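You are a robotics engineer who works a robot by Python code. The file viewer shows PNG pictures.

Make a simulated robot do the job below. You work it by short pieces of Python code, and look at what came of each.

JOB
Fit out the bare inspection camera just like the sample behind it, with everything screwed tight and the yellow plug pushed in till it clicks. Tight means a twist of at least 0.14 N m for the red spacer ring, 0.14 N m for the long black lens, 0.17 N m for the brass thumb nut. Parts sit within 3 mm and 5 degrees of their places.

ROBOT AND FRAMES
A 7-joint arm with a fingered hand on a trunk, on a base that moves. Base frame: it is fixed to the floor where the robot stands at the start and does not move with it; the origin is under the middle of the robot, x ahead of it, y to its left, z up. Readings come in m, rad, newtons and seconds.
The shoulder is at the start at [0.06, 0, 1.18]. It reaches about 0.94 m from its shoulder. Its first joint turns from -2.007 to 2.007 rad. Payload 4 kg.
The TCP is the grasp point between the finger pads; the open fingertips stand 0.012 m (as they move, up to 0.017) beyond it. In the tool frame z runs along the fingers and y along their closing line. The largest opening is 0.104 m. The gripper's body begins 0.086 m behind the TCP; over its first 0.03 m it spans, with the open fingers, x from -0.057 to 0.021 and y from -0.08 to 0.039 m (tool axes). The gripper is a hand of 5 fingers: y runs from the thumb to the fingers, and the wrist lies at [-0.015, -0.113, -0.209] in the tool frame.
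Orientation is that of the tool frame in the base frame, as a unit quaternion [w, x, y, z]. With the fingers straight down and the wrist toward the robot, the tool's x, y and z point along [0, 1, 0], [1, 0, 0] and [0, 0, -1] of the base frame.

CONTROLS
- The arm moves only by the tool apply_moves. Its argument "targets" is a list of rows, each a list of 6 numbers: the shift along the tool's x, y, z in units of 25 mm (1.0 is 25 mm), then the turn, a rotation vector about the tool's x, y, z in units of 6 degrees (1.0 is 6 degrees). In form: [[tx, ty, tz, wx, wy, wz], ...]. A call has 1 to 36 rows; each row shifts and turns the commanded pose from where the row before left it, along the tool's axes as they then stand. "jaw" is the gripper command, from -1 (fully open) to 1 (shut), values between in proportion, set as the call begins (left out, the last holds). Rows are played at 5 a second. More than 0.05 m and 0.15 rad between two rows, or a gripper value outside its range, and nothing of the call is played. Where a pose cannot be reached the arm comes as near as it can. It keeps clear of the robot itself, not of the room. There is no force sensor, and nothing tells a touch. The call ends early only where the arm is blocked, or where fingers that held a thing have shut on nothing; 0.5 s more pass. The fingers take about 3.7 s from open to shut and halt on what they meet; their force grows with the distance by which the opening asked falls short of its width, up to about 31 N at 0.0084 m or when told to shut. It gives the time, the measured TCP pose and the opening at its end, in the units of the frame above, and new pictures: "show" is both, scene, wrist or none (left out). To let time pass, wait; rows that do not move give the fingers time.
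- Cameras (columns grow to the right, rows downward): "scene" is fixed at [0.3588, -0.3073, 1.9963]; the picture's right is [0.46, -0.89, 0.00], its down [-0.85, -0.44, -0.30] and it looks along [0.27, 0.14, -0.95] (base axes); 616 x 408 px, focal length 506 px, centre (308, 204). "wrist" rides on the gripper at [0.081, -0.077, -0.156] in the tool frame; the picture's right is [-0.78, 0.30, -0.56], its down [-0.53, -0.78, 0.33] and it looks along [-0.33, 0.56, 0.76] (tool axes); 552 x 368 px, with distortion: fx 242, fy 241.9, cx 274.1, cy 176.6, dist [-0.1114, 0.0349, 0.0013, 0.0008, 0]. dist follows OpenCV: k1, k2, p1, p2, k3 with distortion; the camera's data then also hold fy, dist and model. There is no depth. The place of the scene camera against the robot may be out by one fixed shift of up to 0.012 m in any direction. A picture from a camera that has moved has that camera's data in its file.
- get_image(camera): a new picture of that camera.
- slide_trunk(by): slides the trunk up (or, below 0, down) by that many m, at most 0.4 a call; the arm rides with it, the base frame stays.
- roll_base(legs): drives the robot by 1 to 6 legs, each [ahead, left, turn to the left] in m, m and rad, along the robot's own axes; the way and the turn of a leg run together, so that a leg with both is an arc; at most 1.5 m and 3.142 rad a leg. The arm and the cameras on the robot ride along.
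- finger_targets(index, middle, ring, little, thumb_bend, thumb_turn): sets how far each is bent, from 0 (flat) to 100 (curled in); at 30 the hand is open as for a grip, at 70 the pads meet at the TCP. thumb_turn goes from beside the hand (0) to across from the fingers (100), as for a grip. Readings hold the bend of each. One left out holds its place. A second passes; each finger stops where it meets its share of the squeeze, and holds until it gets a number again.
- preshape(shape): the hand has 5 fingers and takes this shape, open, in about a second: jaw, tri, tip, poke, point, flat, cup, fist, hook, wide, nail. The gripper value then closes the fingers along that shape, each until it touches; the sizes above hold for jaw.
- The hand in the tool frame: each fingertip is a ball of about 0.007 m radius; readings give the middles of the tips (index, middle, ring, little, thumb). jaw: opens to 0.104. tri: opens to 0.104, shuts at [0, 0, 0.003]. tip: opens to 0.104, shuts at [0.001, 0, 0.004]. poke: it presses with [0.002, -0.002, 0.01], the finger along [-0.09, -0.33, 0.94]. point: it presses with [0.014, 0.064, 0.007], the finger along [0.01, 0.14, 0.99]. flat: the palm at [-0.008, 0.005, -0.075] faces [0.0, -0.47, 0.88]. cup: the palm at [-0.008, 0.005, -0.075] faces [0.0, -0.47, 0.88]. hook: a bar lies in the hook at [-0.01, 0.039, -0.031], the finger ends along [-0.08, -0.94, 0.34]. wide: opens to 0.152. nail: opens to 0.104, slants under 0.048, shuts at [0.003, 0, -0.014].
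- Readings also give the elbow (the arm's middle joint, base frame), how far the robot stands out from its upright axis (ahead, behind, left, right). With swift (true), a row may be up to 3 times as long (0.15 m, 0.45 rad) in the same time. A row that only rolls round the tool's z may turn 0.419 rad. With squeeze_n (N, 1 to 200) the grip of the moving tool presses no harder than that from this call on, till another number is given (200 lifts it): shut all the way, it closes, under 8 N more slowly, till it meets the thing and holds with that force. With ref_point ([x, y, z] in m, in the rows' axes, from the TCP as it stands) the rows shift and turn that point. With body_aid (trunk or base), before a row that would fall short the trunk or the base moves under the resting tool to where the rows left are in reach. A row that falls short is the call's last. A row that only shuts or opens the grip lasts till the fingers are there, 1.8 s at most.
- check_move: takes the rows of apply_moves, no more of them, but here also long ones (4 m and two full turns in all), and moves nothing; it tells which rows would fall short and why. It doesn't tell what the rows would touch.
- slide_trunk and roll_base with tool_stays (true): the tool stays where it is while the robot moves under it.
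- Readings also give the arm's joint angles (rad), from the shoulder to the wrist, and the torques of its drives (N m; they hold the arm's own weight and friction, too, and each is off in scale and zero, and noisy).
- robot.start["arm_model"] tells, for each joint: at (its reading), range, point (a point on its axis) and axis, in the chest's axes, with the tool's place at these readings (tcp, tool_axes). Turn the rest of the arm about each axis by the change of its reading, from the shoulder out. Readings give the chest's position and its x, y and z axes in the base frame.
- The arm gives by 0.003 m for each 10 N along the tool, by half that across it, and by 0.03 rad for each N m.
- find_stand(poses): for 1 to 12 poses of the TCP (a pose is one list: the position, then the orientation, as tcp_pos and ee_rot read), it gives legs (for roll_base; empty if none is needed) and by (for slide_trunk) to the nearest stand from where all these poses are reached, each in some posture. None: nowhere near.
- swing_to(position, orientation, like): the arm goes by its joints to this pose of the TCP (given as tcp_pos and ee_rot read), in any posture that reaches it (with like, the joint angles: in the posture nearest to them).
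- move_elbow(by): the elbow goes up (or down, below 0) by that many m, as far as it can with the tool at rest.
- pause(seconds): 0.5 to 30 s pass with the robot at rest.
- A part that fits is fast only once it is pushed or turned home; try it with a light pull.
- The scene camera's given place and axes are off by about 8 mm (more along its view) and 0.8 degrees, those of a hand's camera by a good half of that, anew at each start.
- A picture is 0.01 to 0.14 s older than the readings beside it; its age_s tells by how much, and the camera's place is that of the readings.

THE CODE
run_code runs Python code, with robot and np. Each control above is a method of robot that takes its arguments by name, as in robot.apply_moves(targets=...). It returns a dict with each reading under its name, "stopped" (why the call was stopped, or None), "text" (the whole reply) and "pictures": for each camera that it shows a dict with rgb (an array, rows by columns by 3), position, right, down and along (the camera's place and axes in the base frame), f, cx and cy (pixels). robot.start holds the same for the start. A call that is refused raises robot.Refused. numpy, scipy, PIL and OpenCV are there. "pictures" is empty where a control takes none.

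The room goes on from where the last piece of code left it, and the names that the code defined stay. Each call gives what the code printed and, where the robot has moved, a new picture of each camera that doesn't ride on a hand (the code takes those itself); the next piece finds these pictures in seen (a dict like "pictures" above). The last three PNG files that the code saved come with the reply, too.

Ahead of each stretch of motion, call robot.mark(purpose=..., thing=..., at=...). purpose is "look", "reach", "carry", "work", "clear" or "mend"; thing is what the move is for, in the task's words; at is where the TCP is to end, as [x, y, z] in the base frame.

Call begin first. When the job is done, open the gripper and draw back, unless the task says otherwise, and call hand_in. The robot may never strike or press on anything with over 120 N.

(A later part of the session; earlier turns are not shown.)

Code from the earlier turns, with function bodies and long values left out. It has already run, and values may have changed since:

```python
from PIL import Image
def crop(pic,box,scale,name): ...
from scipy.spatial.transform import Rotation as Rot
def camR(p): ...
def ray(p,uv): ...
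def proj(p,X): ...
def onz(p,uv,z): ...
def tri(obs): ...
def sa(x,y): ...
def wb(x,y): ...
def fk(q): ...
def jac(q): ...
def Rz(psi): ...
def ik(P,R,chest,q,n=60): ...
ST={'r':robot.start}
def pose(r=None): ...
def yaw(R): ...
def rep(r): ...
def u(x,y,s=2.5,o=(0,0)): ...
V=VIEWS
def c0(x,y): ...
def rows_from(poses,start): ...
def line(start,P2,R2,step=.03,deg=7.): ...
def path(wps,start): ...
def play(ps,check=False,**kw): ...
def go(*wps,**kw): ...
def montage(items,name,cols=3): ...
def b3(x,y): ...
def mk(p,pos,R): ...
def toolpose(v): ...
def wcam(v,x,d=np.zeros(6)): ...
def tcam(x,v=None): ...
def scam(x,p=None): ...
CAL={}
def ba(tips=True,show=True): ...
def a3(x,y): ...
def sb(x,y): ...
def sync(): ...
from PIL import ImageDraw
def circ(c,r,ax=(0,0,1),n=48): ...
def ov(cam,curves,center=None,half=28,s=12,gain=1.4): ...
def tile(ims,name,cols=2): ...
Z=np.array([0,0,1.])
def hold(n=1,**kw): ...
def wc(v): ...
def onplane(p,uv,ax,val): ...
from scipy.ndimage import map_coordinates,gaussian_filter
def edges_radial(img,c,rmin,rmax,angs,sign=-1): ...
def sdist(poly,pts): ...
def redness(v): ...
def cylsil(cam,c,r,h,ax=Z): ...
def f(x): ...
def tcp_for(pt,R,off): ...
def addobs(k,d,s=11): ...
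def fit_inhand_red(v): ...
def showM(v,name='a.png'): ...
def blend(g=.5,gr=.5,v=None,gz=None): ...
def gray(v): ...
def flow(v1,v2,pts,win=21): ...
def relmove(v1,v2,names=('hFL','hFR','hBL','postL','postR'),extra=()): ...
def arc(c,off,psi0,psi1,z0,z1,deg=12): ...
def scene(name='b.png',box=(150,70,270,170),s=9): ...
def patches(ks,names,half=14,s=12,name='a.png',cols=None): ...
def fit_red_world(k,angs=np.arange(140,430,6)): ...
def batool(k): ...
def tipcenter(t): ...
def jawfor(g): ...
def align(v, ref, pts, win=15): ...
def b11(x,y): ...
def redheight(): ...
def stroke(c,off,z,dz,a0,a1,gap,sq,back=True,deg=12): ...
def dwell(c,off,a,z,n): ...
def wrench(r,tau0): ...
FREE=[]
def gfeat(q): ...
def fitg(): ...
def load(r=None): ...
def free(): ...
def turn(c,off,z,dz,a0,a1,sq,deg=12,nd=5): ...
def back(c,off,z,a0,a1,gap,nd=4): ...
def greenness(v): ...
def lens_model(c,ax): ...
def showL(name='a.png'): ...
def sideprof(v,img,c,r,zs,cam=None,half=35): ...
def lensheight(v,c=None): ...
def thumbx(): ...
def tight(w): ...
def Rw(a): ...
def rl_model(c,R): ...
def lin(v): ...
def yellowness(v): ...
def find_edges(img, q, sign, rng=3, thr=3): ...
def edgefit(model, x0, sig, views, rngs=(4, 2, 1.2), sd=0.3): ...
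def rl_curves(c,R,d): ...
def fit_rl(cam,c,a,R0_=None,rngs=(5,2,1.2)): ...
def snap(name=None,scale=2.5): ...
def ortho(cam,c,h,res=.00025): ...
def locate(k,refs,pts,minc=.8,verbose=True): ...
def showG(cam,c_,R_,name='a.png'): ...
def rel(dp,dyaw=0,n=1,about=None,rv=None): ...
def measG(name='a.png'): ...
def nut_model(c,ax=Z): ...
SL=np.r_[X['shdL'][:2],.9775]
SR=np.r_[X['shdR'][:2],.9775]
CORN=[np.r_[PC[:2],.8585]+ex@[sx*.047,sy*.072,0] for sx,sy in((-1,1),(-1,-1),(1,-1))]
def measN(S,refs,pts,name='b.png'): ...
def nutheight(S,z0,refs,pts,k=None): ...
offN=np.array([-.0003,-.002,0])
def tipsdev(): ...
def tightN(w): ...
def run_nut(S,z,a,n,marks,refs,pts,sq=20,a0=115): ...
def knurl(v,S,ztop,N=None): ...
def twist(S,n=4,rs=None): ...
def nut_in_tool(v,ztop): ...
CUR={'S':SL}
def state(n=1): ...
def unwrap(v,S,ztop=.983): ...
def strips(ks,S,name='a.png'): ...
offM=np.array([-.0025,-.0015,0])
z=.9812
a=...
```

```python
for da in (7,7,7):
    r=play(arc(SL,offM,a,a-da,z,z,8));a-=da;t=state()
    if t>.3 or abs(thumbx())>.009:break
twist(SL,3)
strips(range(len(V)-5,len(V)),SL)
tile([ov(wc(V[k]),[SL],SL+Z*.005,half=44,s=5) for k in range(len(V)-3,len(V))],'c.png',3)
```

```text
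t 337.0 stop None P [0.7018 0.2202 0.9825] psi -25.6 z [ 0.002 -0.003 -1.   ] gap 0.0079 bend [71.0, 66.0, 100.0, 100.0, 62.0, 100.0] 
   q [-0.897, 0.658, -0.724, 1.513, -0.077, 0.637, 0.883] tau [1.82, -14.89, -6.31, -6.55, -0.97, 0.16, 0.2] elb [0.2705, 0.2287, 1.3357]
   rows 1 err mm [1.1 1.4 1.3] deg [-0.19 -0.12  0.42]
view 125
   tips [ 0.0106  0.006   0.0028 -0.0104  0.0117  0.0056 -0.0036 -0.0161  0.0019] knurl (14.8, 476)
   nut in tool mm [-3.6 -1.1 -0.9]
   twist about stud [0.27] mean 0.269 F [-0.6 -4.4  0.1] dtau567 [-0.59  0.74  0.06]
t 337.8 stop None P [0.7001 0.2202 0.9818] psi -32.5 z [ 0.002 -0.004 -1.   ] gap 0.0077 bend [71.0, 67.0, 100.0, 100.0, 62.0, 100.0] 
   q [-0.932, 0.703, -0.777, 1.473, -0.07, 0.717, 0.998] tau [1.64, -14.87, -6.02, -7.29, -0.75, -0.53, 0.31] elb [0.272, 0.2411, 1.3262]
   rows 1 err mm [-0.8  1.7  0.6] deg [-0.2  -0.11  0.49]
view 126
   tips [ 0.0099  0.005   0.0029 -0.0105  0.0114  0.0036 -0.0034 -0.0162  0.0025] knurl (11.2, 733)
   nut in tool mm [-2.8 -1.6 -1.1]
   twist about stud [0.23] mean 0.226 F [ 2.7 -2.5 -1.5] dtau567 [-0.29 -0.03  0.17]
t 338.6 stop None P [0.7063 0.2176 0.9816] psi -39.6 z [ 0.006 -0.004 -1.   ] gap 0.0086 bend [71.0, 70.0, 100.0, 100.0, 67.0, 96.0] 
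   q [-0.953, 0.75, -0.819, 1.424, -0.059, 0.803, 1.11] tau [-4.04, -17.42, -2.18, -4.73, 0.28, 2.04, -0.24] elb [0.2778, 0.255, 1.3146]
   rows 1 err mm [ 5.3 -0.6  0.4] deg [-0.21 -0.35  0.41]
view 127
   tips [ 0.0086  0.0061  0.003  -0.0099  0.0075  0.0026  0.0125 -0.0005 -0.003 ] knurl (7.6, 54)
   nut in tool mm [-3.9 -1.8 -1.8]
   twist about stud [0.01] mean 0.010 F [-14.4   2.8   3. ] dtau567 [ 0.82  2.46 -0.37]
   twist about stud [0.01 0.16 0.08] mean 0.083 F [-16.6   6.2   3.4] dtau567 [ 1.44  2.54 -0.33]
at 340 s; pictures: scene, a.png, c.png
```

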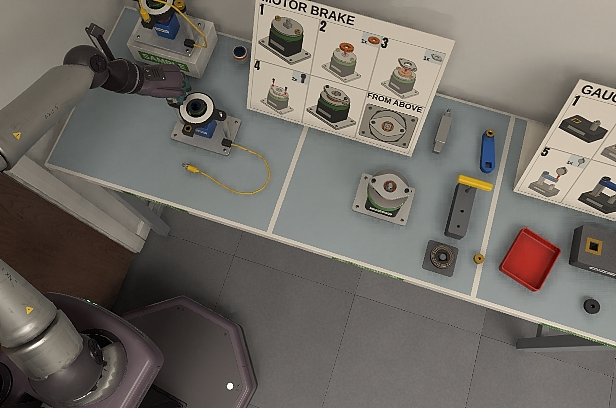

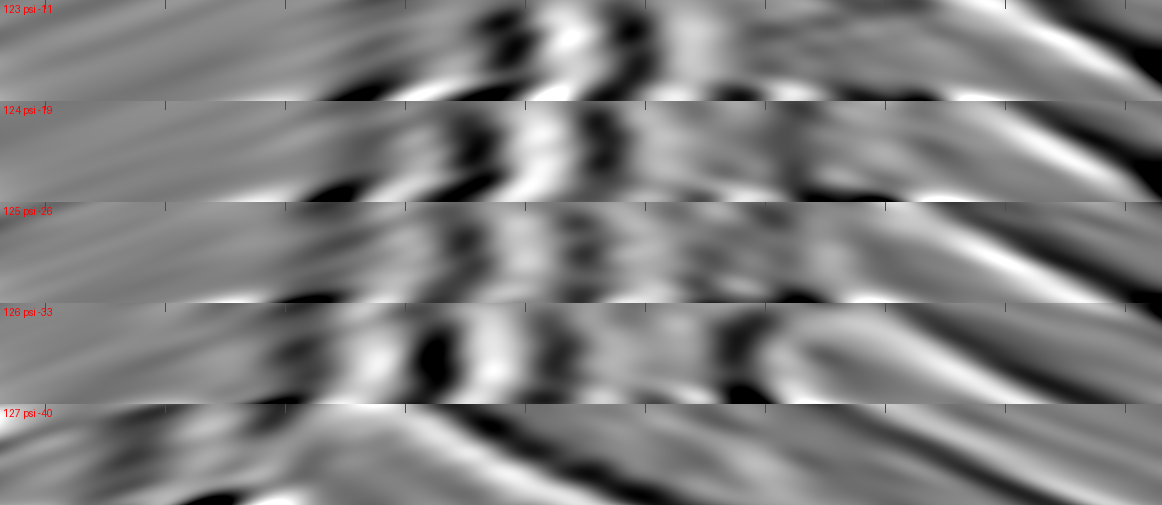

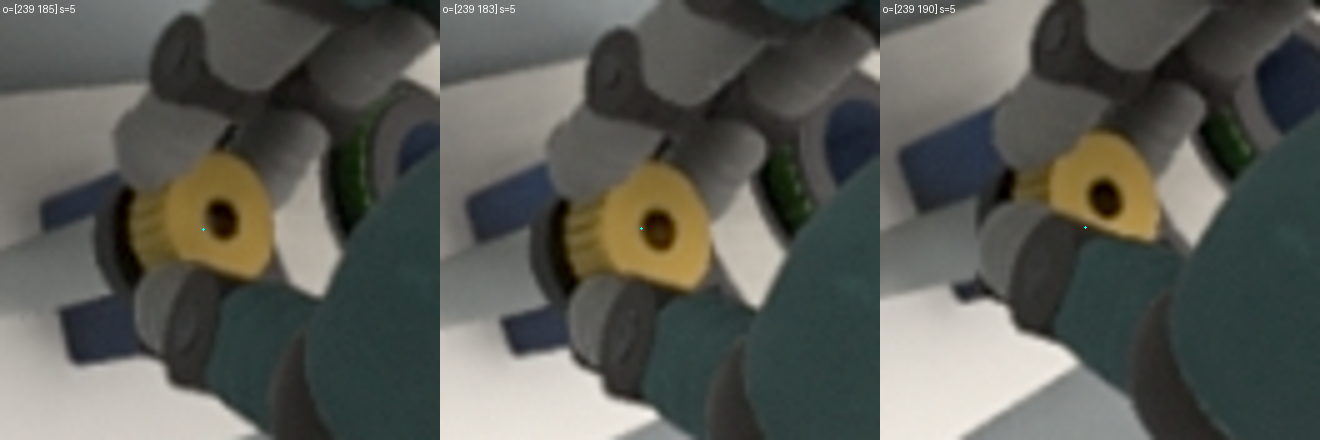

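```python
r=play(dwell(SL,offM,a,z+.0002,6),jaw=jawfor(.030));state(3)
strips([120,124,126,len(V)-1],SL)
for q,t in FREE:
    Pf,Rf,_,_=fk(np.array(q));x_,y_,z_,w_=Rot.from_matrix(Rf).as_quat()
    print(round(yaw(Rf)),end='');twist(Pf,rs=[{**r,'joint angles':q,'joint torques':t,'tcp_pos':Pf,'ee_rot':[w_,x_,y_,z_]}])
ST['r']=r
crop(V[-1],(0,0,552,368),2.5,'c.png')
```

```text
t 341.8 stop None P [0.7002 0.2189 0.9799] psi -39.7 z [-0.003 -0.004 -1.   ] gap 0.0332 bend [59.0, 59.0, 95.0, 96.0, 57.0, 100.0] 
   q [-0.956, 0.747, -0.819, 1.429, -0.058, 0.81, 1.11] tau [-0.11, -16.52, -4.7, -6.91, -0.51, -0.42, 0.09] elb [0.2765, 0.2569, 1.3159]
   rows 6 err mm [-0.8  0.7 -1.5] deg [-0.2   0.16  0.31]
view 128
   tips [ 0.0087  0.0225  0.0034 -0.0094  0.0222  0.004   0.0004 -0.0242  0.0029] knurl (8.9, 499)
   nut in tool mm [-0.8 -1.6 -2.5]
   twist about stud [-0.05  0.   -0.01] mean -0.019 F [-0.1 -0.2 -0.3] dtau567 [ 0.02  0.04 -0.03]
0   twist about stud [0.02] mean 0.020 F [ 0.2 -0.1 -0.4] dtau567 [-0.01 -0.03  0.01]
0   twist about stud [0.06] mean 0.061 F [-0.8 -0.6  0.6] dtau567 [-0.1  -0.06  0.03]
0   twist about stud [-0.01] mean -0.011 F [-0.1 -0.2 -0. ] dtau567 [-0.03 -0.03 -0.02]
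25   twist about stud [-0.02] mean -0.022 F [-0.4 -0.1 -0.3] dtau567 [-0.01  0.09 -0.03]
45   twist about stud [0.02] mean 0.024 F [ 0.5  0.5 -0.4] dtau567 [ 0.07 -0.1   0.02]
45   twist about stud [-0.07] mean -0.068 F [0.2 0.4 0.3] dtau567 [ 0.06 -0.12 -0.05]
45   twist about stud [0.08] mean 0.080 F [-0.4 -1.   0.7] dtau567 [-0.11  0.01  0.05]
70   twist about stud [0.01] mean 0.011 F [-0.3 -0.3  0.1] dtau567 [-0.08  0.07  0.02]
70   twist about stud [-0.06] mean -0.063 F [-0.  -0.1  0.9] dtau567 [ 0.06  0.01 -0.05]
-50   twist about stud [0.02] mean 0.020 F [-0.1 -0.   0.2] dtau567 [0.03 0.01 0.01]
70   twist about stud [0.06] mean 0.064 F [ 0.5  0.7 -1.2] dtau567 [ 0.06 -0.12  0.04]
-50   twist about stud [-0.03] mean -0.029 F [ 0.1 -0.3  0.2] dtau567 [-0.04 -0.05 -0.02]
70   twist about stud [-0.06] mean -0.063 F [ 0.1 -0.3  0.2] dtau567 [-0.08 -0.01 -0.05]
-50   twist about stud [-0.08] mean -0.076 F [ 0.2  0.  -0.7] dtau567 [ 0.09 -0.02 -0.06]
70   twist about stud [0.08] mean 0.085 F [ 0.1  0.  -0.1] dtau567 [-0.   -0.11  0.06]
70   twist about stud [0.02] mean 0.016 F [ 0.1  0.4 -0. ] dtau567 [0.12 0.02 0.02]
70   twist about stud [0.01] mean 0.010 F [-0.1 -0.2  0.3] dtau567 [-0.02  0.03  0.02]
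70   twist about stud [0.01] mean 0.007 F [-0.1 -0.1  0.3] dtau567 [0.04 0.04 0.01]
70   twist about stud [-0.01] mean -0.009 F [-0.   0.1  0.2] dtau567 [ 0.06  0.03 -0.01]
70   twist about stud [0.] mean 0.001 F [-0.2 -0.1  0.4] dtau567 [0.04 0.05 0.01]
70   twist about stud [0.04] mean 0.043 F [-0.3 -0.4  0.1] dtau567 [-0.07  0.01  0.04]
70   twist about stud [-0.09] mean -0.089 F [0.4 0.2 0.5] dtau567 [ 0.1  -0.01 -0.08]
50   twist about stud [-0.] mean -0.001 F [ 0.5  0.1 -0.3] dtau567 [ 0.05 -0.1  -0.02]
115   twist about stud [0.03] mean 0.027 F [-0.   0.1  0.2] dtau567 [ 0.02 -0.    0.03]
115   twist about stud [-0.] mean -0.004 F [-0.1  0.1 -0.4] dtau567 [-0.04 -0.   -0.  ]
115   twist about stud [-0.05] mean -0.051 F [ 0.2  0.  -0. ] dtau567 [-0.03 -0.01 -0.04]
115   twist about stud [0.03] mean 0.029 F [-0.3  0.1 -0. ] dtau567 [0.01 0.05 0.04]
115   twist about stud [0.02] mean 0.018 F [ 0.  -0.1 -0. ] dtau567 [-0.04 -0.01  0.02]
115   twist about stud [0.05] mean 0.049 F [ 0.1  0.5 -0.3] dtau567 [ 0.08 -0.1   0.03]
-5   twist about stud [0.01] mean 0.014 F [-0.6 -0.5  0.3] dtau567 [-0.1   0.12 -0.01]
-50   twist about stud [-0.01] mean -0.008 F [ 0.  -0.  -0.2] dtau567 [-0.04  0.02 -0.  ]
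55   twist about stud [-0.] mean -0.004 F [-0.4 -0.4  0.6] dtau567 [-0.    0.04 -0.01]
55   twist about stud [-0.] mean -0.004 F [ 0.2 -0.1 -0.7] dtau567 [-0.08  0.01 -0.  ]
115   twist about stud [0.06] mean 0.059 F [ 0.1  0.2 -0. ] dtau567 [ 0.02 -0.09  0.04]
115   twist about stud [0.04] mean 0.038 F [-0.1 -0.1 -0.1] dtau567 [0.01 0.02 0.03]
115   twist about stud [-0.07] mean -0.069 F [0.2 0.1 0. ] dtau567 [-0.02 -0.   -0.06]
115   twist about stud [-0.08] mean -0.084 F [ 0.1 -0.1  0.1] dtau567 [-0.06  0.05 -0.06]
115   twist about stud [0.] mean 0.002 F [-0.   0.2 -0.4] dtau567 [ 0.   -0.01 -0.  ]
115   twist about stud [0.03] mean 0.025 F [-0.1 -0.1 -0.2] dtau567 [-0.03  0.02  0.02]
115   twist about stud [-0.01] mean -0.014 F [-0.2  0.2 -0.3] dtau567 [-0.01  0.03 -0.  ]
115   twist about stud [0.01] mean 0.007 F [-0.3  0.1 -0.3] dtau567 [0.01 0.06 0.02]
115   twist about stud [0.07] mean 0.065 F [-0.2  0.1 -0.3] dtau567 [ 0.02 -0.    0.06]
-20   twist about stud [0.06] mean 0.056 F [-0.   0.1 -0.4] dtau567 [0.01 0.08 0.04]
5   twist about stud [-0.06] mean -0.062 F [-1.2 -0.1  1.4] dtau567 [ 0.05  0.1  -0.06]
at 343 s; pictures: scene, a.png, c.png
```

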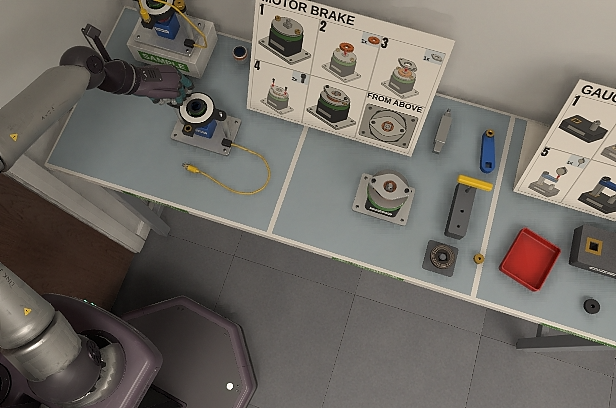

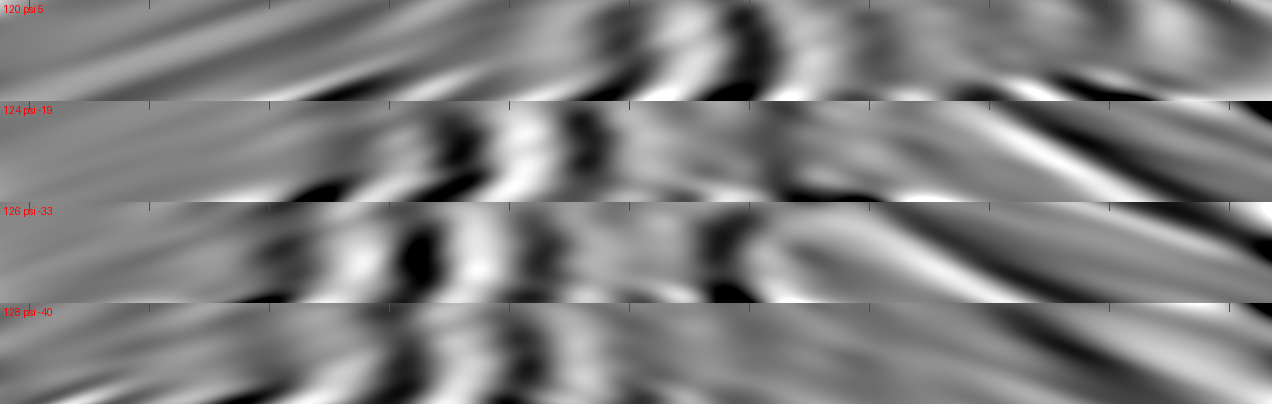

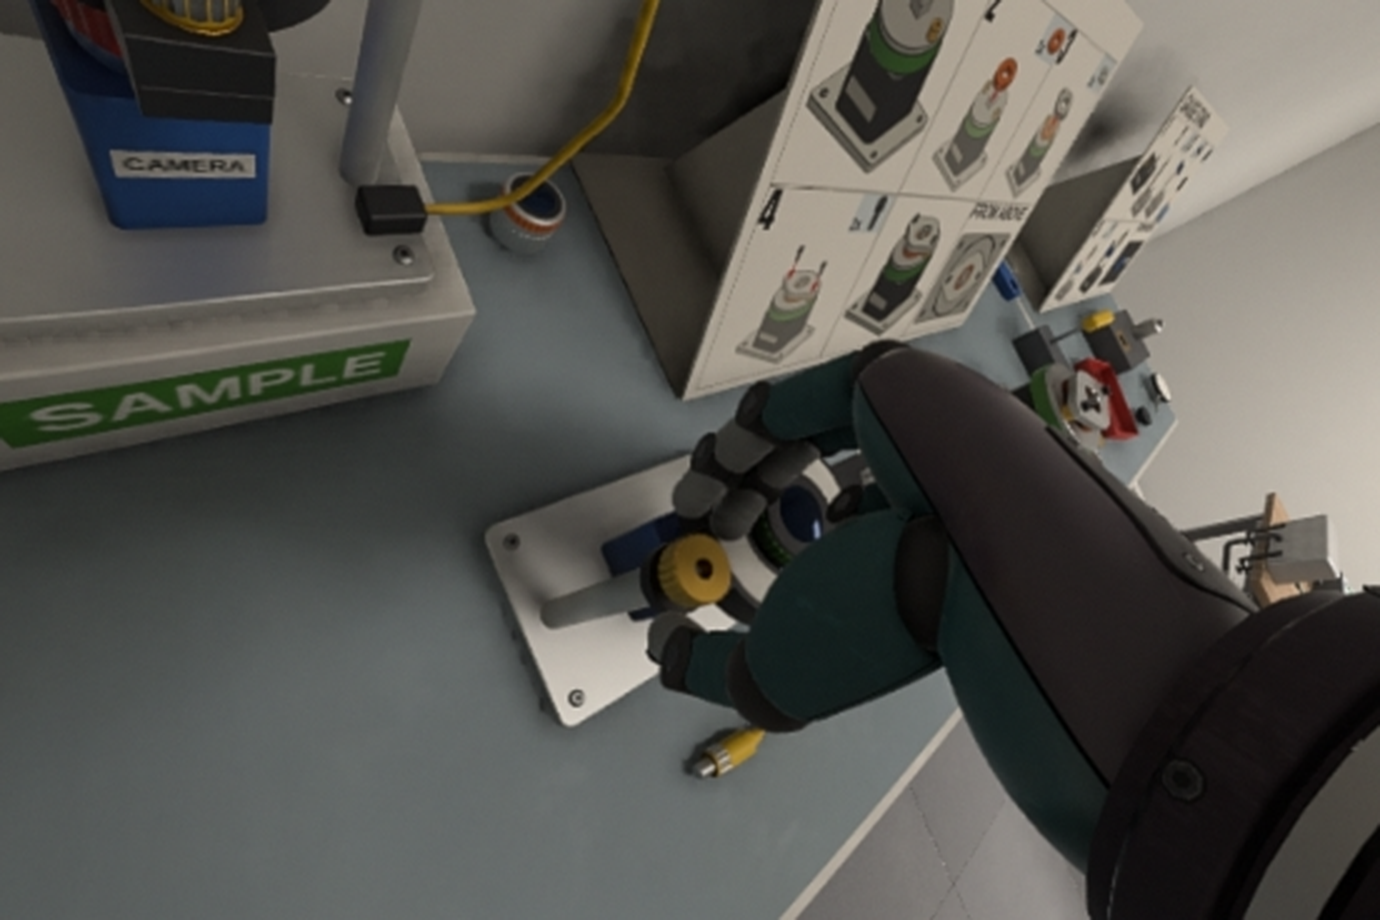

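```python
cs=CAL['cams']['S']
print('bearing block',[onz(cs,u(*q,5,(330,80)),.865)[:2] for q in ((643,838),(610,987),(460,940),(500,800))],'tray',[onz(cs,u(*q,5,(330,80)),.875)[:2] for q in ((845,940),(975,740),(1030,1055))])
robot.mark(purpose='clear',thing='brass thumb nut',at=[.70,.215,1.02])
P0=ST['cmd'][0];go(([P0[0],P0[1],1.0],a,.01),([.695,.21,1.022],a,.025),jaw=jawfor(.038));snap();free()
N2=np.array([.7175,-.5503,.865])
robot.mark(purpose='reach',thing='second brass thumb nut',at=[.718,-.55,.864])
r=rep(robot.roll_base(legs=[[0.02,-0.11,0]]));snap();free();sync();blend(1,1,V[-1])
ST['cmd']=(ST['cmd'][0],Rot.from_matrix([ST['cmd'][1],Rz(yaw(ST['cmd'][1]))]).mean().as_matrix())
wps=[([.67,-.12,1.02],-35,.04),([.665,-.38,1.015],-35,.04),([.705,-.52,.97],-35,.035),(tcp_for([N2[0],N2[1],.925],-35,offN),-35,.02)]
go(*wps,check=True)
```

```text
bearing block [array([ 0.7174, -0.4975]), array([ 0.6481, -0.5104]), array([ 0.6366, -0.4427]), array([ 0.7037, -0.4331])] tray [array([ 0.7129, -0.593 ]), array([ 0.8258, -0.6122]), array([ 0.7028, -0.6834])]
t 343.9 stop None P [0.6964 0.2098 1.0215] psi -39.7 z [-0.001 -0.003 -1.   ] gap 0.0392 bend [56.0, 56.0, 95.0, 96.0, 55.0, 100.0] 
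   q [-0.963, 0.677, -0.838, 1.408, -0.08, 0.878, 1.075] tau [-0.37, -15.56, -4.2, -7.87, -0.66, -0.36, 0.09] elb [0.2629, 0.2405, 1.3328]
   rows 3 err mm [ 1.4 -0.2 -0.5] deg [-0.15  0.06  0.31]
view 129
t 345.5 stop None P [0.7166 0.0998 1.0218] psi -39.8 z [-0.003  0.001 -1.   ] gap 0.0392 bend [56.0, 56.0, 95.0, 96.0, 55.0, 100.0] 
   q [-0.958, 0.675, -0.834, 1.405, -0.075, 0.883, 1.07] tau [-0.86, -16.27, -4.5, -7.4, -0.61, -0.45, 0.18] elb [0.2901, 0.1271, 1.3327]
view 130
every row is in reach
fingertips at the last pose, as now bent (base frame): [[0.747, -0.557, 0.92], [0.737, -0.571, 0.92], [0.701, -0.567, 0.979], [0.693, -0.576, 0.986], [0.698, -0.534, 0.921]]
at 346 s; pictures: scene
```

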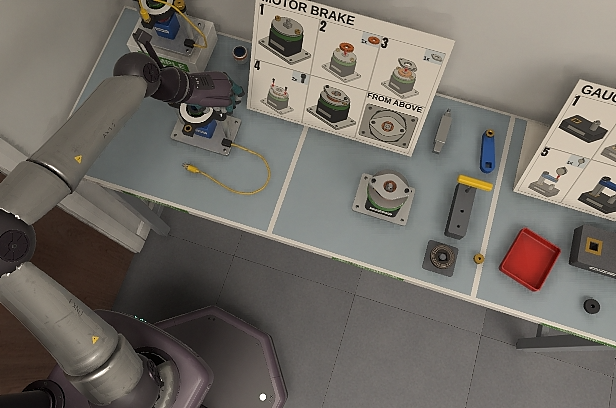

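```python
wps=[([.67,-.12,1.02],-32,.04),([.665,-.38,1.015],-22,.04),([.705,-.52,.97],-15,.035),(tcp_for([N2[0],N2[1],.915],-15,offN),-15,.022)]
go(*wps);snap('a.png');free()
tile([ov(wc(V[-1]),nut_model(N2),half=30,s=12)],'b.png')
```

```text
t 350.3 stop None P [ 0.7207 -0.5507  0.9132] psi -14.9 z [-0.005  0.006 -1.   ] gap 0.0392 bend [56.0, 56.0, 95.0, 96.0, 55.0, 100.0] 
   q [0.791, 1.15, -0.115, 0.649, 0.579, 0.852, -0.824] tau [-0.68, -24.51, -0.39, -8.47, 0.59, -0.64, 0.08] elb [0.3875, -0.2794, 1.2039]
   rows 21 err mm [ 1.2 -0.2 -1.8] deg [0.36 0.28 0.14]
view 131
at 350 s; pictures: scene, a.png, b.png
```

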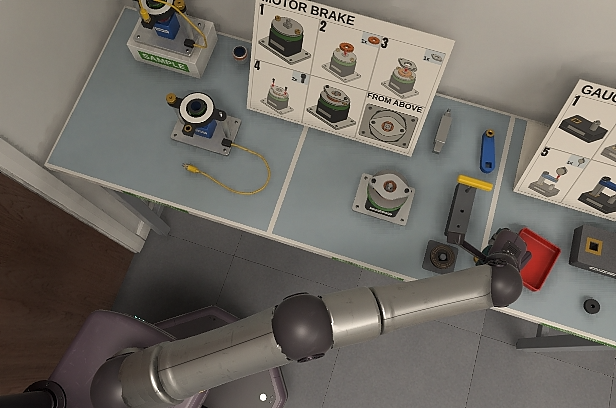

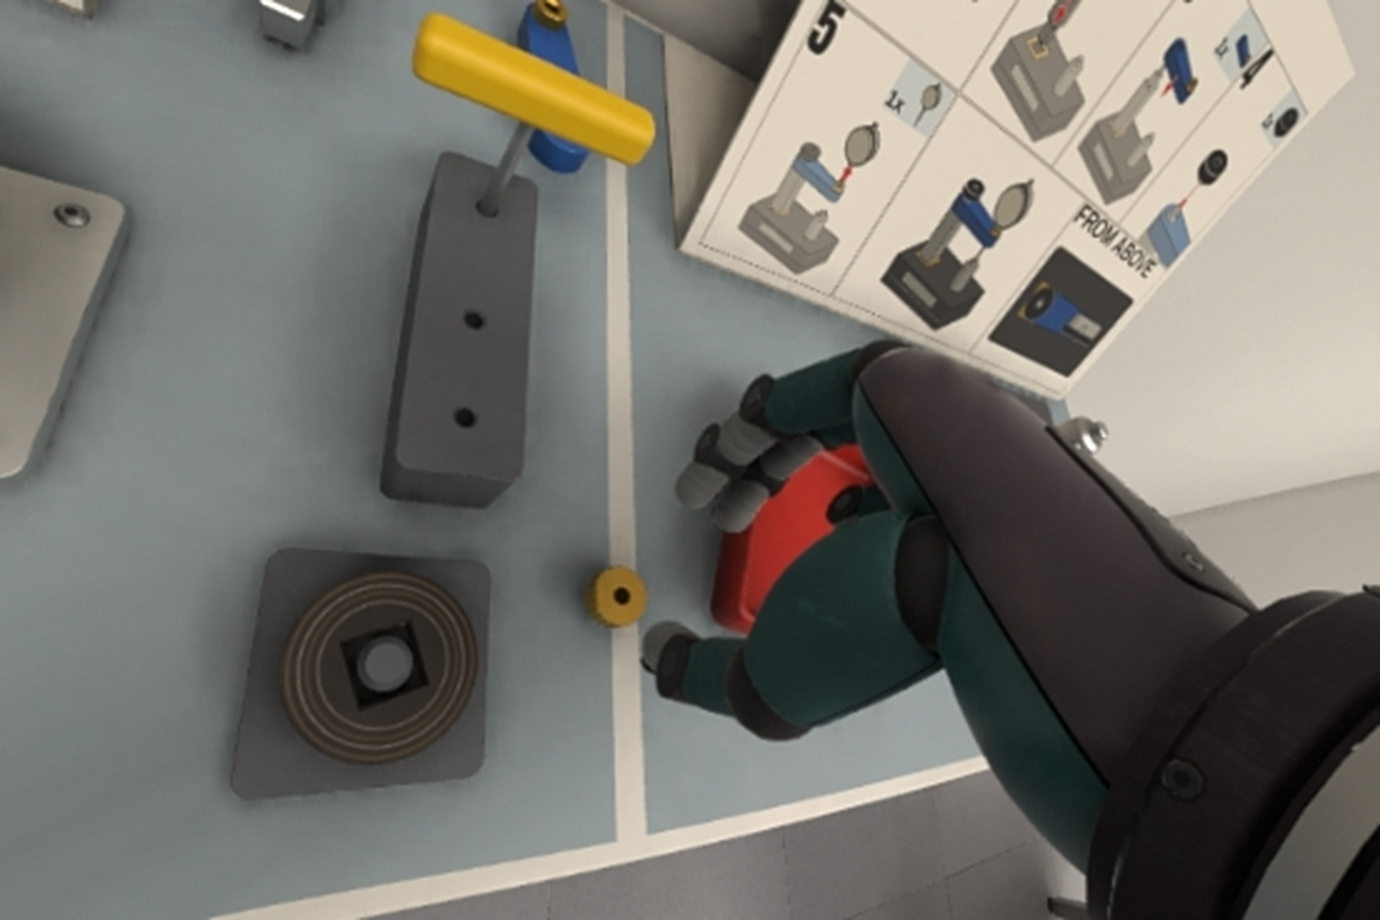

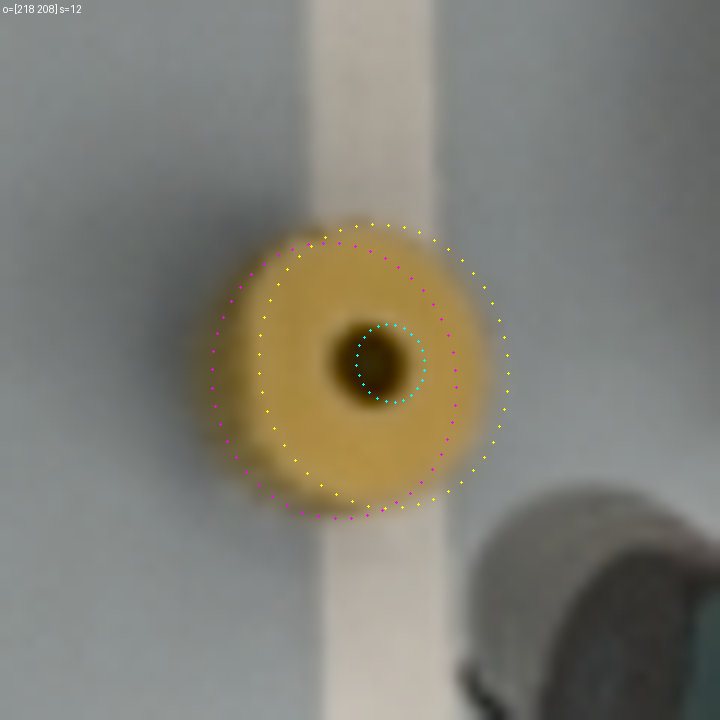

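```python
N2=onz(wc(V[-1]),u(370,364,12,(218,208)),.865);print(N2);CUR['S']=N2
blend(.6,.4,V[-1]);offN=np.array([-.0005,-.002,0])
go((tcp_for([N2[0],N2[1],.8645],-15,offN),-15,.014));snap();o=nut_in_tool(V[-1],.865)
P,R=V[-1]['TP'];corr=R@(o-offN)*[.6,.6,0]+Z*.6*(.864-P[2]);print(corr)
r=play(rel(corr,n=2)+[rel(corr+Z*1e-5*k)[0] for k in range(5)],jaw=1,squeeze_n=15);snap();load();print(np.array(r['fingertips'])[[0,1,4]].ravel(),tipcenter(r['fingertips']));nut_in_tool(V[-1],.865)
tile([ov(wc(V[k]),nut_model(N2),half=44,s=8) for k in (len(V)-2,len(V)-1)],'b.png')
```

```text
[ 0.7171 -0.5485  0.865 ]
t 352.3 stop None P [ 0.7181 -0.5462  0.8651] psi -14.9 z [ 0.001 -0.002 -1.   ] gap 0.0392 bend [56.0, 56.0, 95.0, 96.0, 55.0, 100.0] 
   q [0.796, 1.182, -0.079, 0.73, 0.597, 0.742, -0.892] tau [-0.53, -24.77, -0.85, -8.28, 0.42, -0.6, 0.15] elb [0.3864, -0.2812, 1.1904]
   rows 4 err mm [-1.   2.3  0.6] deg [-0.09 -0.07  0.14]
view 132
   nut in tool mm [-2.6 -0.5 -0.3]
[ 0.0005 -0.0014 -0.0004]
t 355.2 stop None P [ 0.7208 -0.5489  0.865 ] psi -14.9 z [ 0.001 -0.002 -1.   ] gap 0.0155 bend [69.0, 66.0, 100.0, 100.0, 62.0, 100.0] 
   q [0.798, 1.192, -0.08, 0.709, 0.595, 0.75, -0.885] tau [0.01, -23.43, -0.96, -8.04, 0.3, -0.64, 0.07] elb [0.3889, -0.2799, 1.1866]
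   rows 7 err mm [1.1 1.1 0.9] deg [-0.09 -0.07  0.14]
view 133
   hand exerts F [-0.2 -0.8 -1.3] Mz 0.02
[ 0.0088  0.008   0.0027 -0.0085  0.0136  0.0029  0.0006 -0.0175  0.0023] (array([-0.004, -0.002]), np.float64(0.016202036221137566))
   nut in tool mm [-2.7 -1.4 -0.2]
at 355 s; pictures: scene, b.png
```

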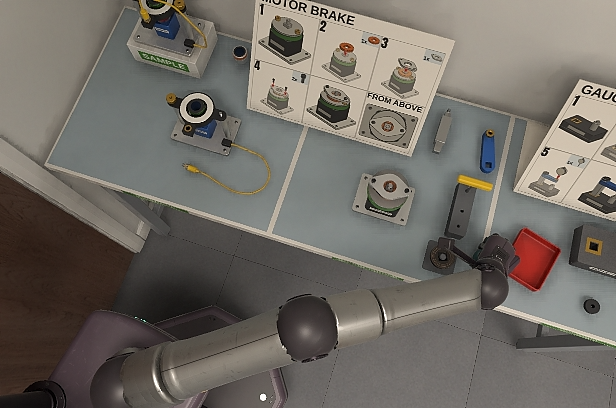

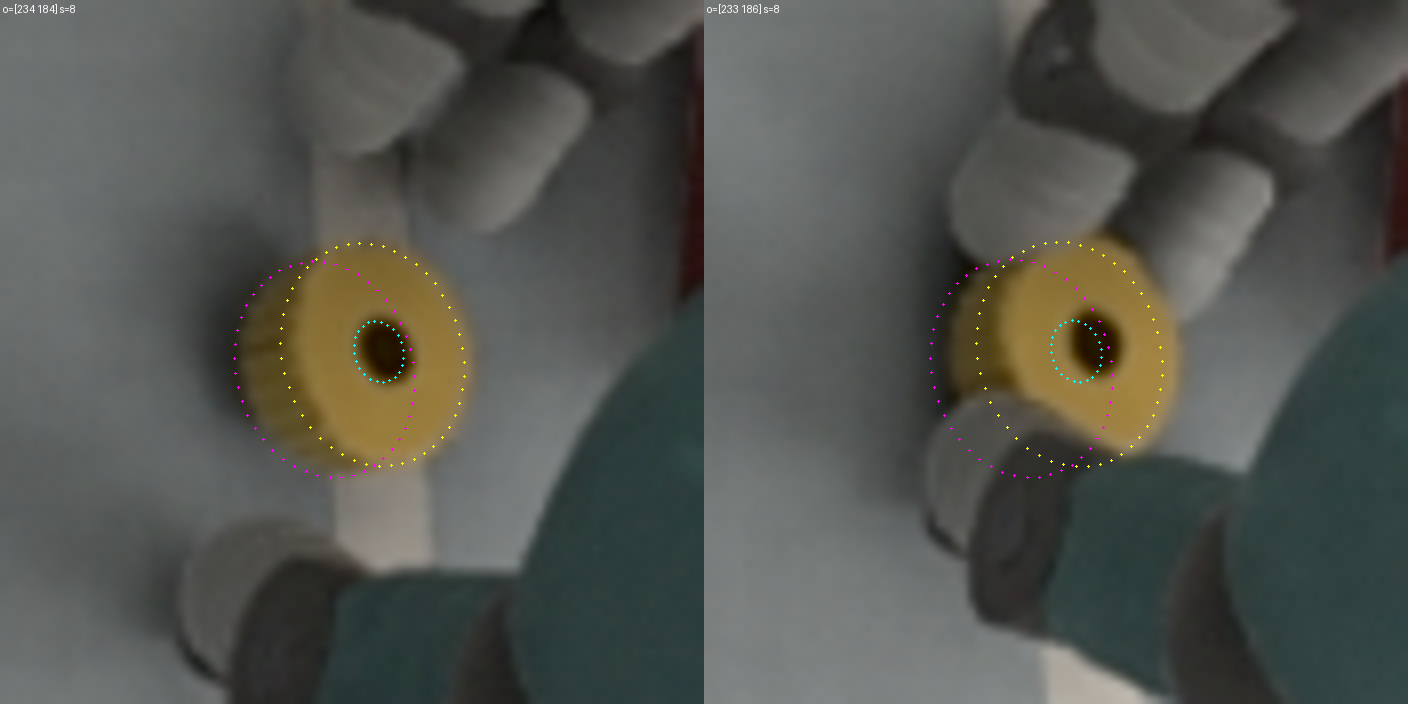

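```python
T=tcp_for([SR[0],SR[1],1.0],115,offN)
robot.mark(purpose='carry',thing='second brass thumb nut',at=[float(T[0]),float(T[1]),.987])
r=play(rel([0,0,.012],n=2));snap();print(np.array(r['fingertips'])[[0,1,4]].ravel(),tipcenter(r['fingertips']))
def nut_inhand(v,x0=(-.002,-.0015)):
    tc=tcam(CAL['x'],v);x,*_=edgefit(lambda x,j:[(circ(np.r_[x[:2],0],x[2],Z,32),lin,1,5)],[*x0,.0032],[.003,.003,.0002],[tc],(3,1.5,1));print('   hole in tool (z=0) mm',(x*1e3).round(1));return x[:2]
for k in (77,78,81,133,134): nut_inhand(V[k])
tile([ov(tcam(CAL['x'],V[k]),nut_model(np.array([-.0027,-.0014,0]),-Z),half=40,s=8) for k in (len(V)-2,len(V)-1)],'b.png')
```

```text
t 356.0 stop None P [ 0.719  -0.5467  0.8765] psi -15.0 z [ 0.001 -0.002 -1.   ] gap 0.0155 bend [69.0, 66.0, 100.0, 100.0, 62.0, 100.0] 
   q [0.796, 1.173, -0.084, 0.712, 0.59, 0.766, -0.874] tau [-0.66, -25.14, -0.82, -9.08, 0.47, -0.44, 0.18] elb [0.3853, -0.2833, 1.1945]
   rows 2 err mm [-0.7  3.3  0.4] deg [-0.09 -0.07  0.05]
view 134
[ 0.0088  0.008   0.0027 -0.0091  0.013   0.004  -0.0001 -0.0167  0.0017] (array([-0.0035, -0.0015]), np.float64(0.015558802022741515))
   hole in tool (z=0) mm [-1.3 -1.1  3.2]
   hole in tool (z=0) mm [-1.2 -1.8  3.2]
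   hole in tool (z=0) mm [-1.5 -1.7  3.3]
   hole in tool (z=0) mm [-2.8 -1.3  3.2]
   hole in tool (z=0) mm [-2.9 -1.3  3.2]
at 356 s; pictures: scene, b.png
```

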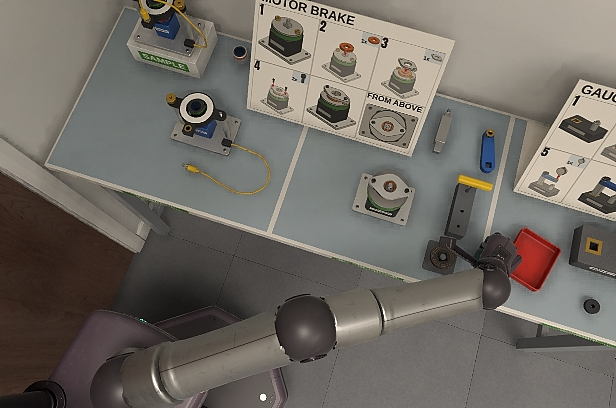

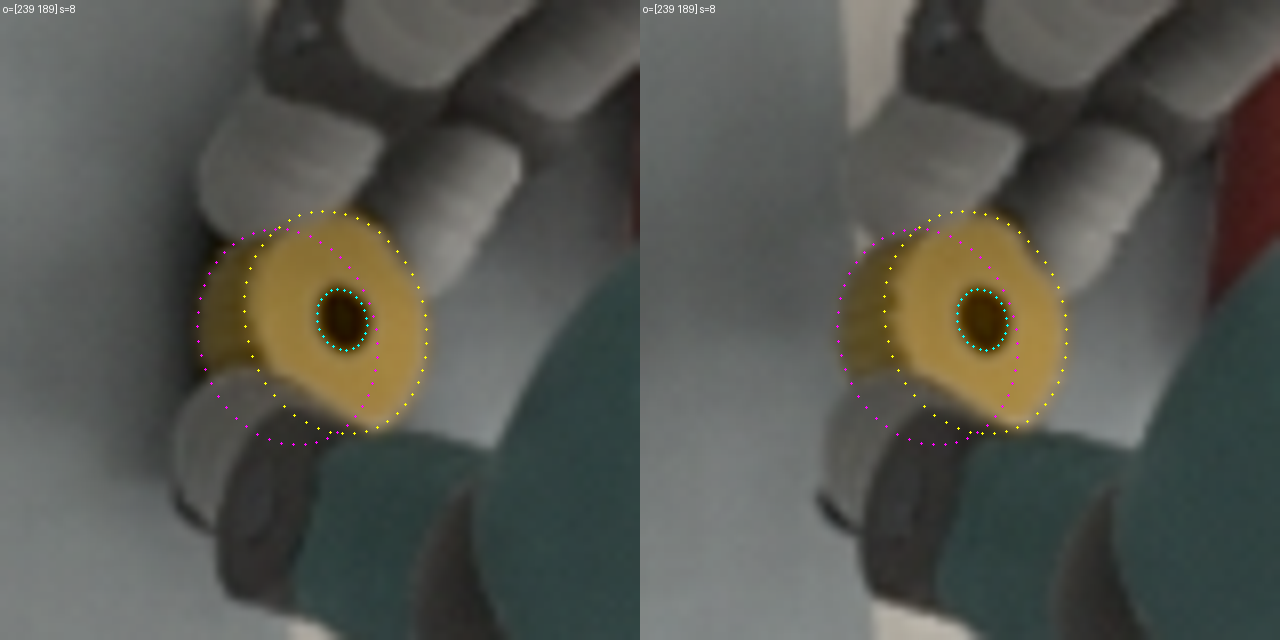

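```python
offN=np.array([-.0026,-.0015,0]);blend(.5,.3,V[-1]);CUR['S']=SR
T=tcp_for([SR[0],SR[1],1.0],115,offN)
wps=[([.712,-.535,.92],-15,.025),([.665,-.39,1.01],5,.04),([.66,-.15,1.02],60,.04,8),([.708,.07,1.02],108,.036,8),([T[0],T[1],1.012],115,.018),(T,115,.006)]
go(*wps);snap('a.png');load();print(np.array(ST['r']['fingertips'])[[0,1,4]].ravel(),tipcenter(ST['r']['fingertips']))
k=len(V)-1;CAL['X']['nutL']=np.r_[SL[:2],.9829]
RP=['hFL','hFR','hBR','SK','shFR','nutL']+CORN
cam=locate(k,[43,78,107],RP);P,R=batool(k);o=nut_inhand(V[k])+[.0003,-.0003]
cn=P+R@np.r_[o,0];print(cn-SR)
tile([ov(cam,nut_model(cn)+[circ(SR,.0025,n=20),circ(SR-Z*.0098,.003,n=20)],half=44,s=12)],'b.png')
```

```text
t 361.6 stop None P [0.7156 0.1051 0.9989] psi 115.0 z [ 0.    -0.002 -1.   ] gap 0.0143 bend [68.0, 66.0, 100.0, 100.0, 62.0, 100.0] 
   q [0.112, 0.939, 0.492, 0.866, 0.237, 1.545, -1.805] tau [-0.02, -21.22, 2.27, -7.91, 0.89, 0.14, 0.13] elb [0.4392, -0.081, 1.2663]
   rows 25 err mm [ 0.7  1.5 -1.1] deg [-0.11 -0.02 -0.04]
view 135
   hand exerts F [ 0.6 -0.2  1.2] Mz -0.01
[ 0.0075  0.01    0.0036 -0.0089  0.013   0.0029 -0.0013 -0.0166  0.0032] (array([-0.003 , -0.0013]), np.float64(0.01542792940296216))
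[('hFL', 0.35, [-0.25, 0.0]), ('hFR', 0.97, [0.5, -0.75]), ('hBR', 0.97, [0.25, -0.25]), ('SK', 0.96, [0.5, -0.75]), ('shFR', -0.06, [5.0, 1.75]), ('nutL', 0.45, [0.75, -1.5]), ('.', 0.44, [-5.0, 5.0]), ('.', 0.95, [0.0, -0.5]), ('.', 0.96, [0.25, 0.25])]
located [0.7151 0.1053 0.9992] psi 114.82 [ 0.0011 -0.0009 -1.    ] corr [-0.3  0.2  0.4 -0.1 -0.1 -0.9]
   hole in tool (z=0) mm [-2.9 -1.4  3.1]
[0.0002 0.0015 0.0217]
at 362 s; pictures: scene, a.png, b.png
```

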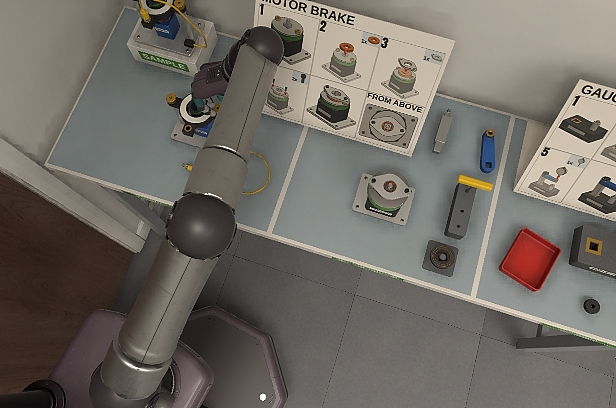

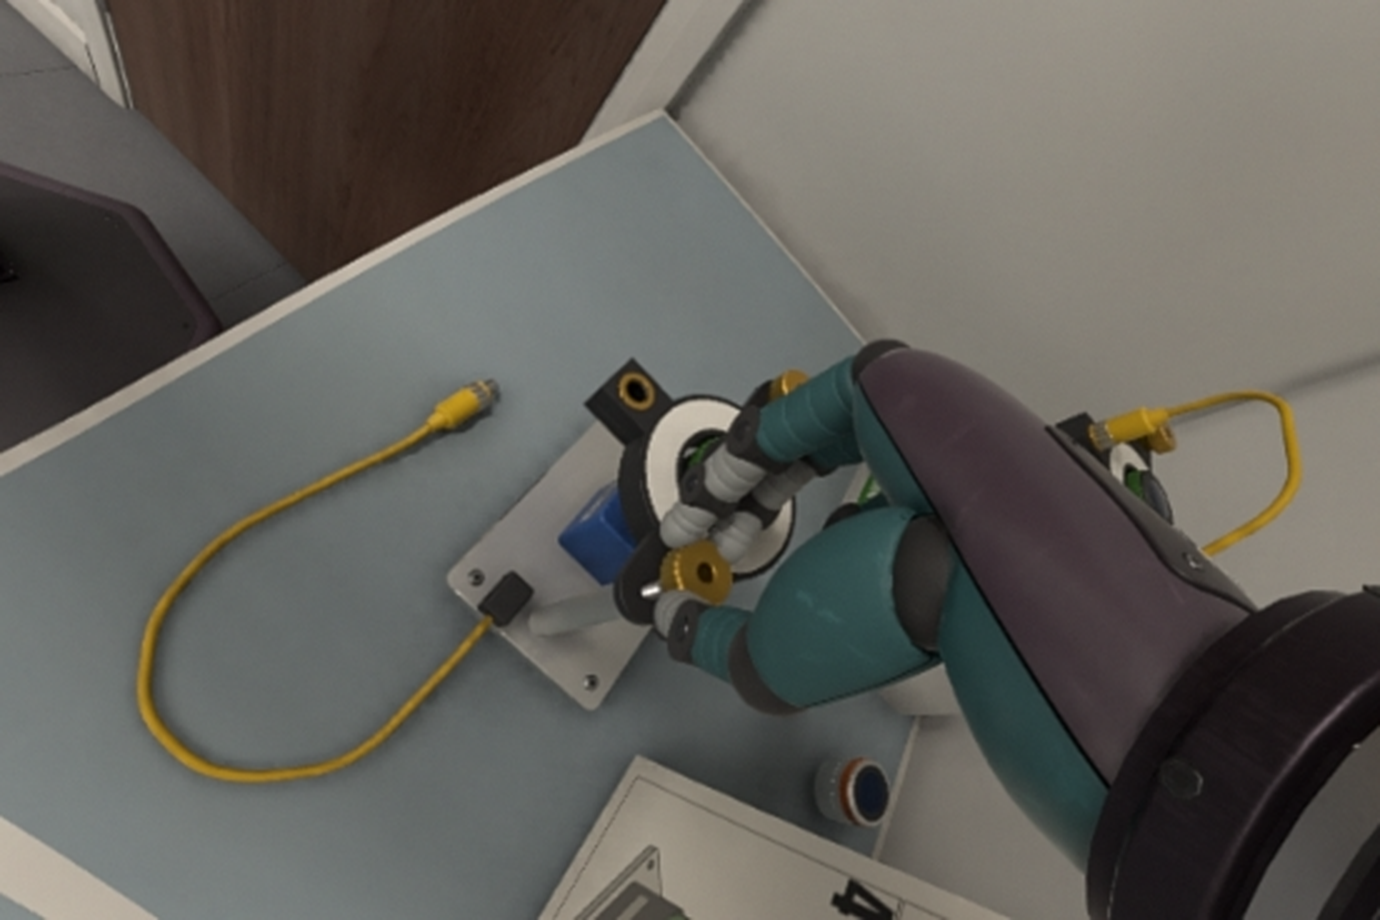

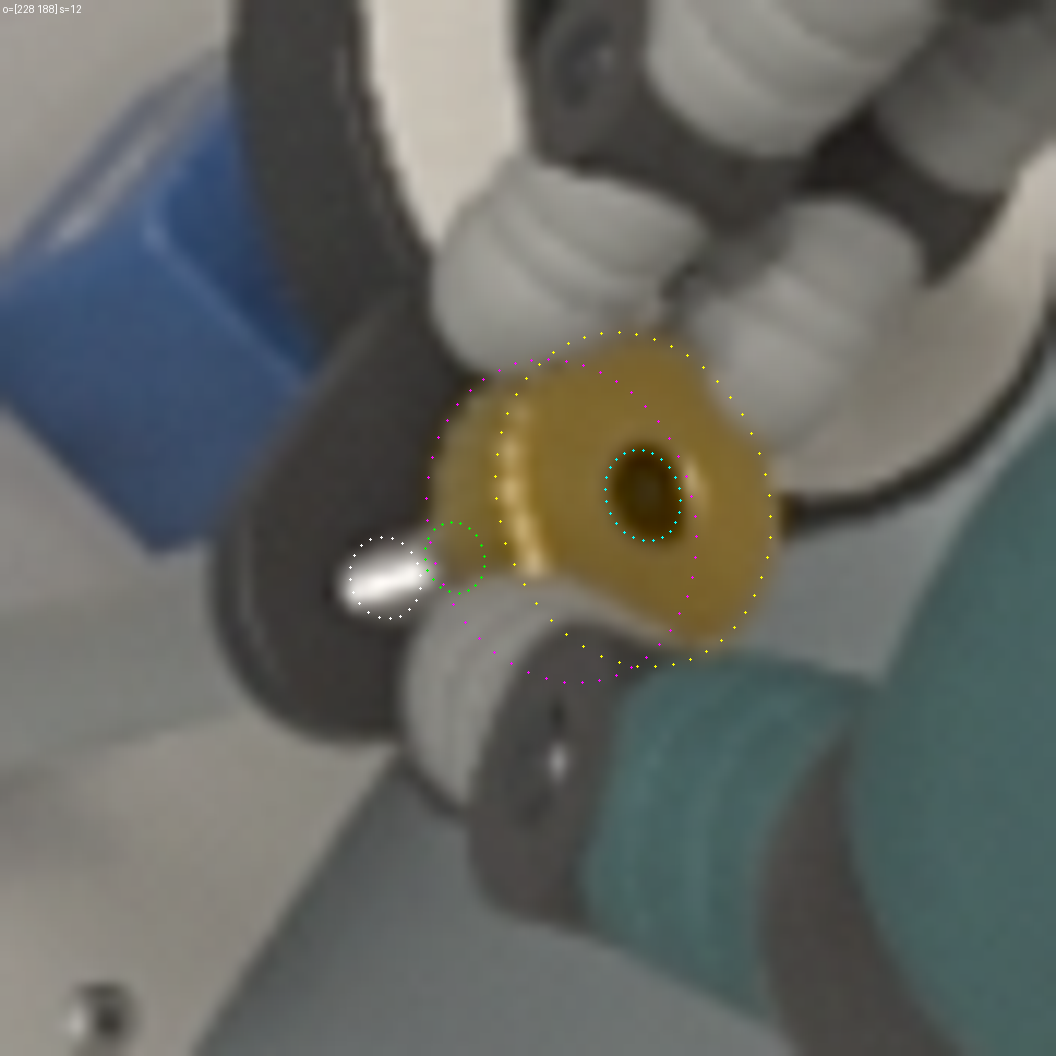

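```python
ST['cmd']=batool(len(V)-1);RP=['hFR','hBR','SK','boardL']+CORN[1:]
ps=rel([-.0001,-.0011,-.002]);ps+=line(ps[-1],ps[-1][0]-Z*.0037,ps[-1][1],.002)
play(ps);snap();load()
def measN(S,refs,pts,name='b.png'):
    k=len(V)-1;cam=locate(k,refs,pts,verbose=False);P,R=batool(k);c=nut_inhand(V[k])+[.0003,-.0003];cn=P+R@np.r_[c,0];print('nut-stud mm',((cn-S)*1e3).round(1))
    ov(cam,nut_model(np.r_[S[:2],P[2]])+[circ(S,.0025,n=20),circ(S-Z*.0098,.003,n=20)],half=40,s=10).save(name);return cn-S
e=measN(SR,[135],RP)
```

```text
t 363.1 stop None P [0.7158 0.1051 0.9946] psi 115.0 z [ 0.    -0.002 -1.   ] gap 0.0143 bend [68.0, 66.0, 100.0, 100.0, 62.0, 100.0] 
   q [0.112, 0.944, 0.49, 0.871, 0.236, 1.536, -1.81] tau [0.41, -21.63, 2.14, -7.17, 0.88, 0.25, 0.04] elb [0.4426, -0.0842, 1.2655]
   rows 3 err mm [0.8 0.9 1.1] deg [-0.06  0.04  0.13]
view 136
   hand exerts F [-0.  -0.7  1.2] Mz 0.09
located [0.7157 0.1055 0.9945] psi 114.82 [ 0.0015 -0.0021 -1.    ] corr [ 0.3  0.4  0.2 -0.   1.1 -1.3]
   hole in tool (z=0) mm [-3.  -1.4  3.1]
nut-stud mm [ 0.9  1.8 17. ]
at 363 s; pictures: scene, b.png
```

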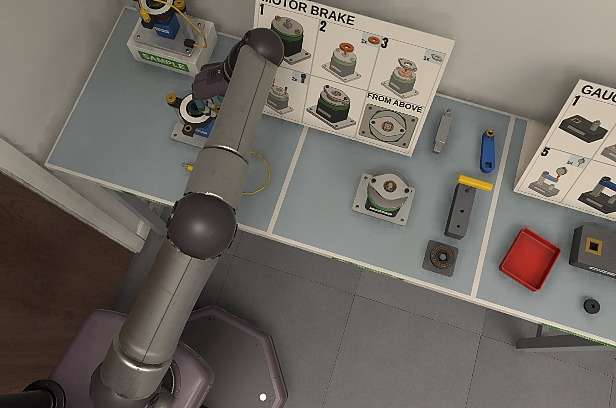

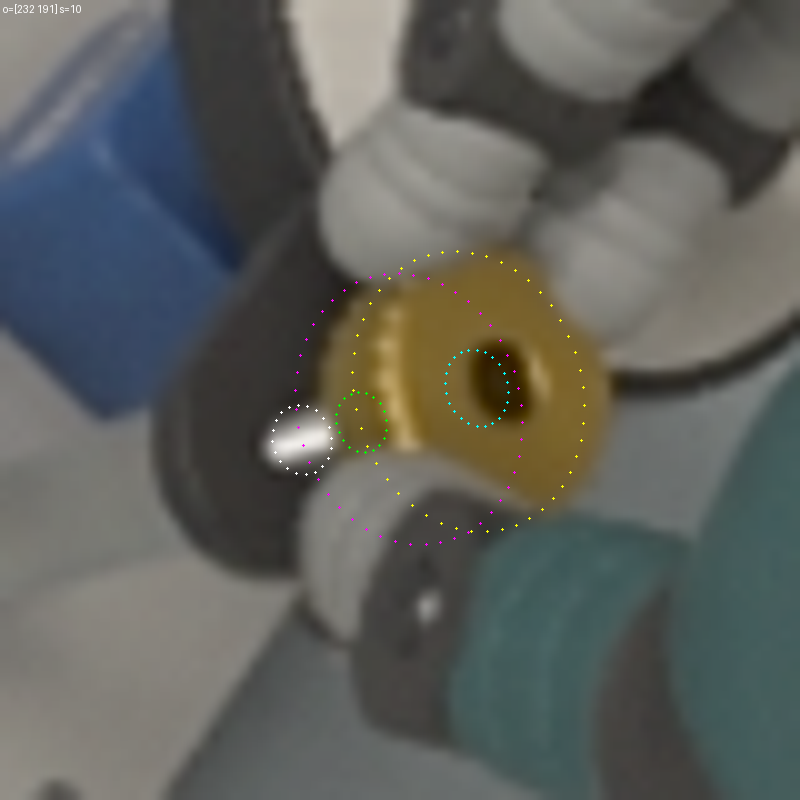

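```python
play(rel([-.0008,-.0017,-.001],n=2));snap();load();e=measN(SR,[135],RP)
if np.hypot(*e[:2])<.0009:
    ps=rel(np.r_[-e[:2]*.7,-.0005]);ps+=line(ps[-1],ps[-1][0]-Z*(e[2]-.012),ps[-1][1],.0013);play(ps);snap();load();e=measN(SR,[135],RP)
```

```text
t 363.9 stop None P [0.7151 0.1017 0.9917] psi 115.0 z [ 0.    -0.002 -1.   ] gap 0.0143 bend [68.0, 66.0, 100.0, 100.0, 62.0, 100.0] 
   q [0.119, 0.941, 0.49, 0.883, 0.236, 1.531, -1.817] tau [0.3, -21.6, 2.19, -7.11, 0.9, 0.13, 0.11] elb [0.4419, -0.083, 1.2637]
   rows 2 err mm [ 0.9 -0.8 -0.8] deg [-0.06  0.04  0.13]
view 137
   hand exerts F [ 0.1 -0.4  1. ] Mz -0.00
located [0.715  0.1021 0.9928] psi 114.82 [ 0.0005 -0.0013 -1.    ] corr [-0.7  0.4  0.8 -0.2  1.2 -0.5]
   hole in tool (z=0) mm [-3.  -1.4  3.2]
nut-stud mm [ 0.2 -1.6 15.3]
at 364 s; pictures: scene, b.png
```

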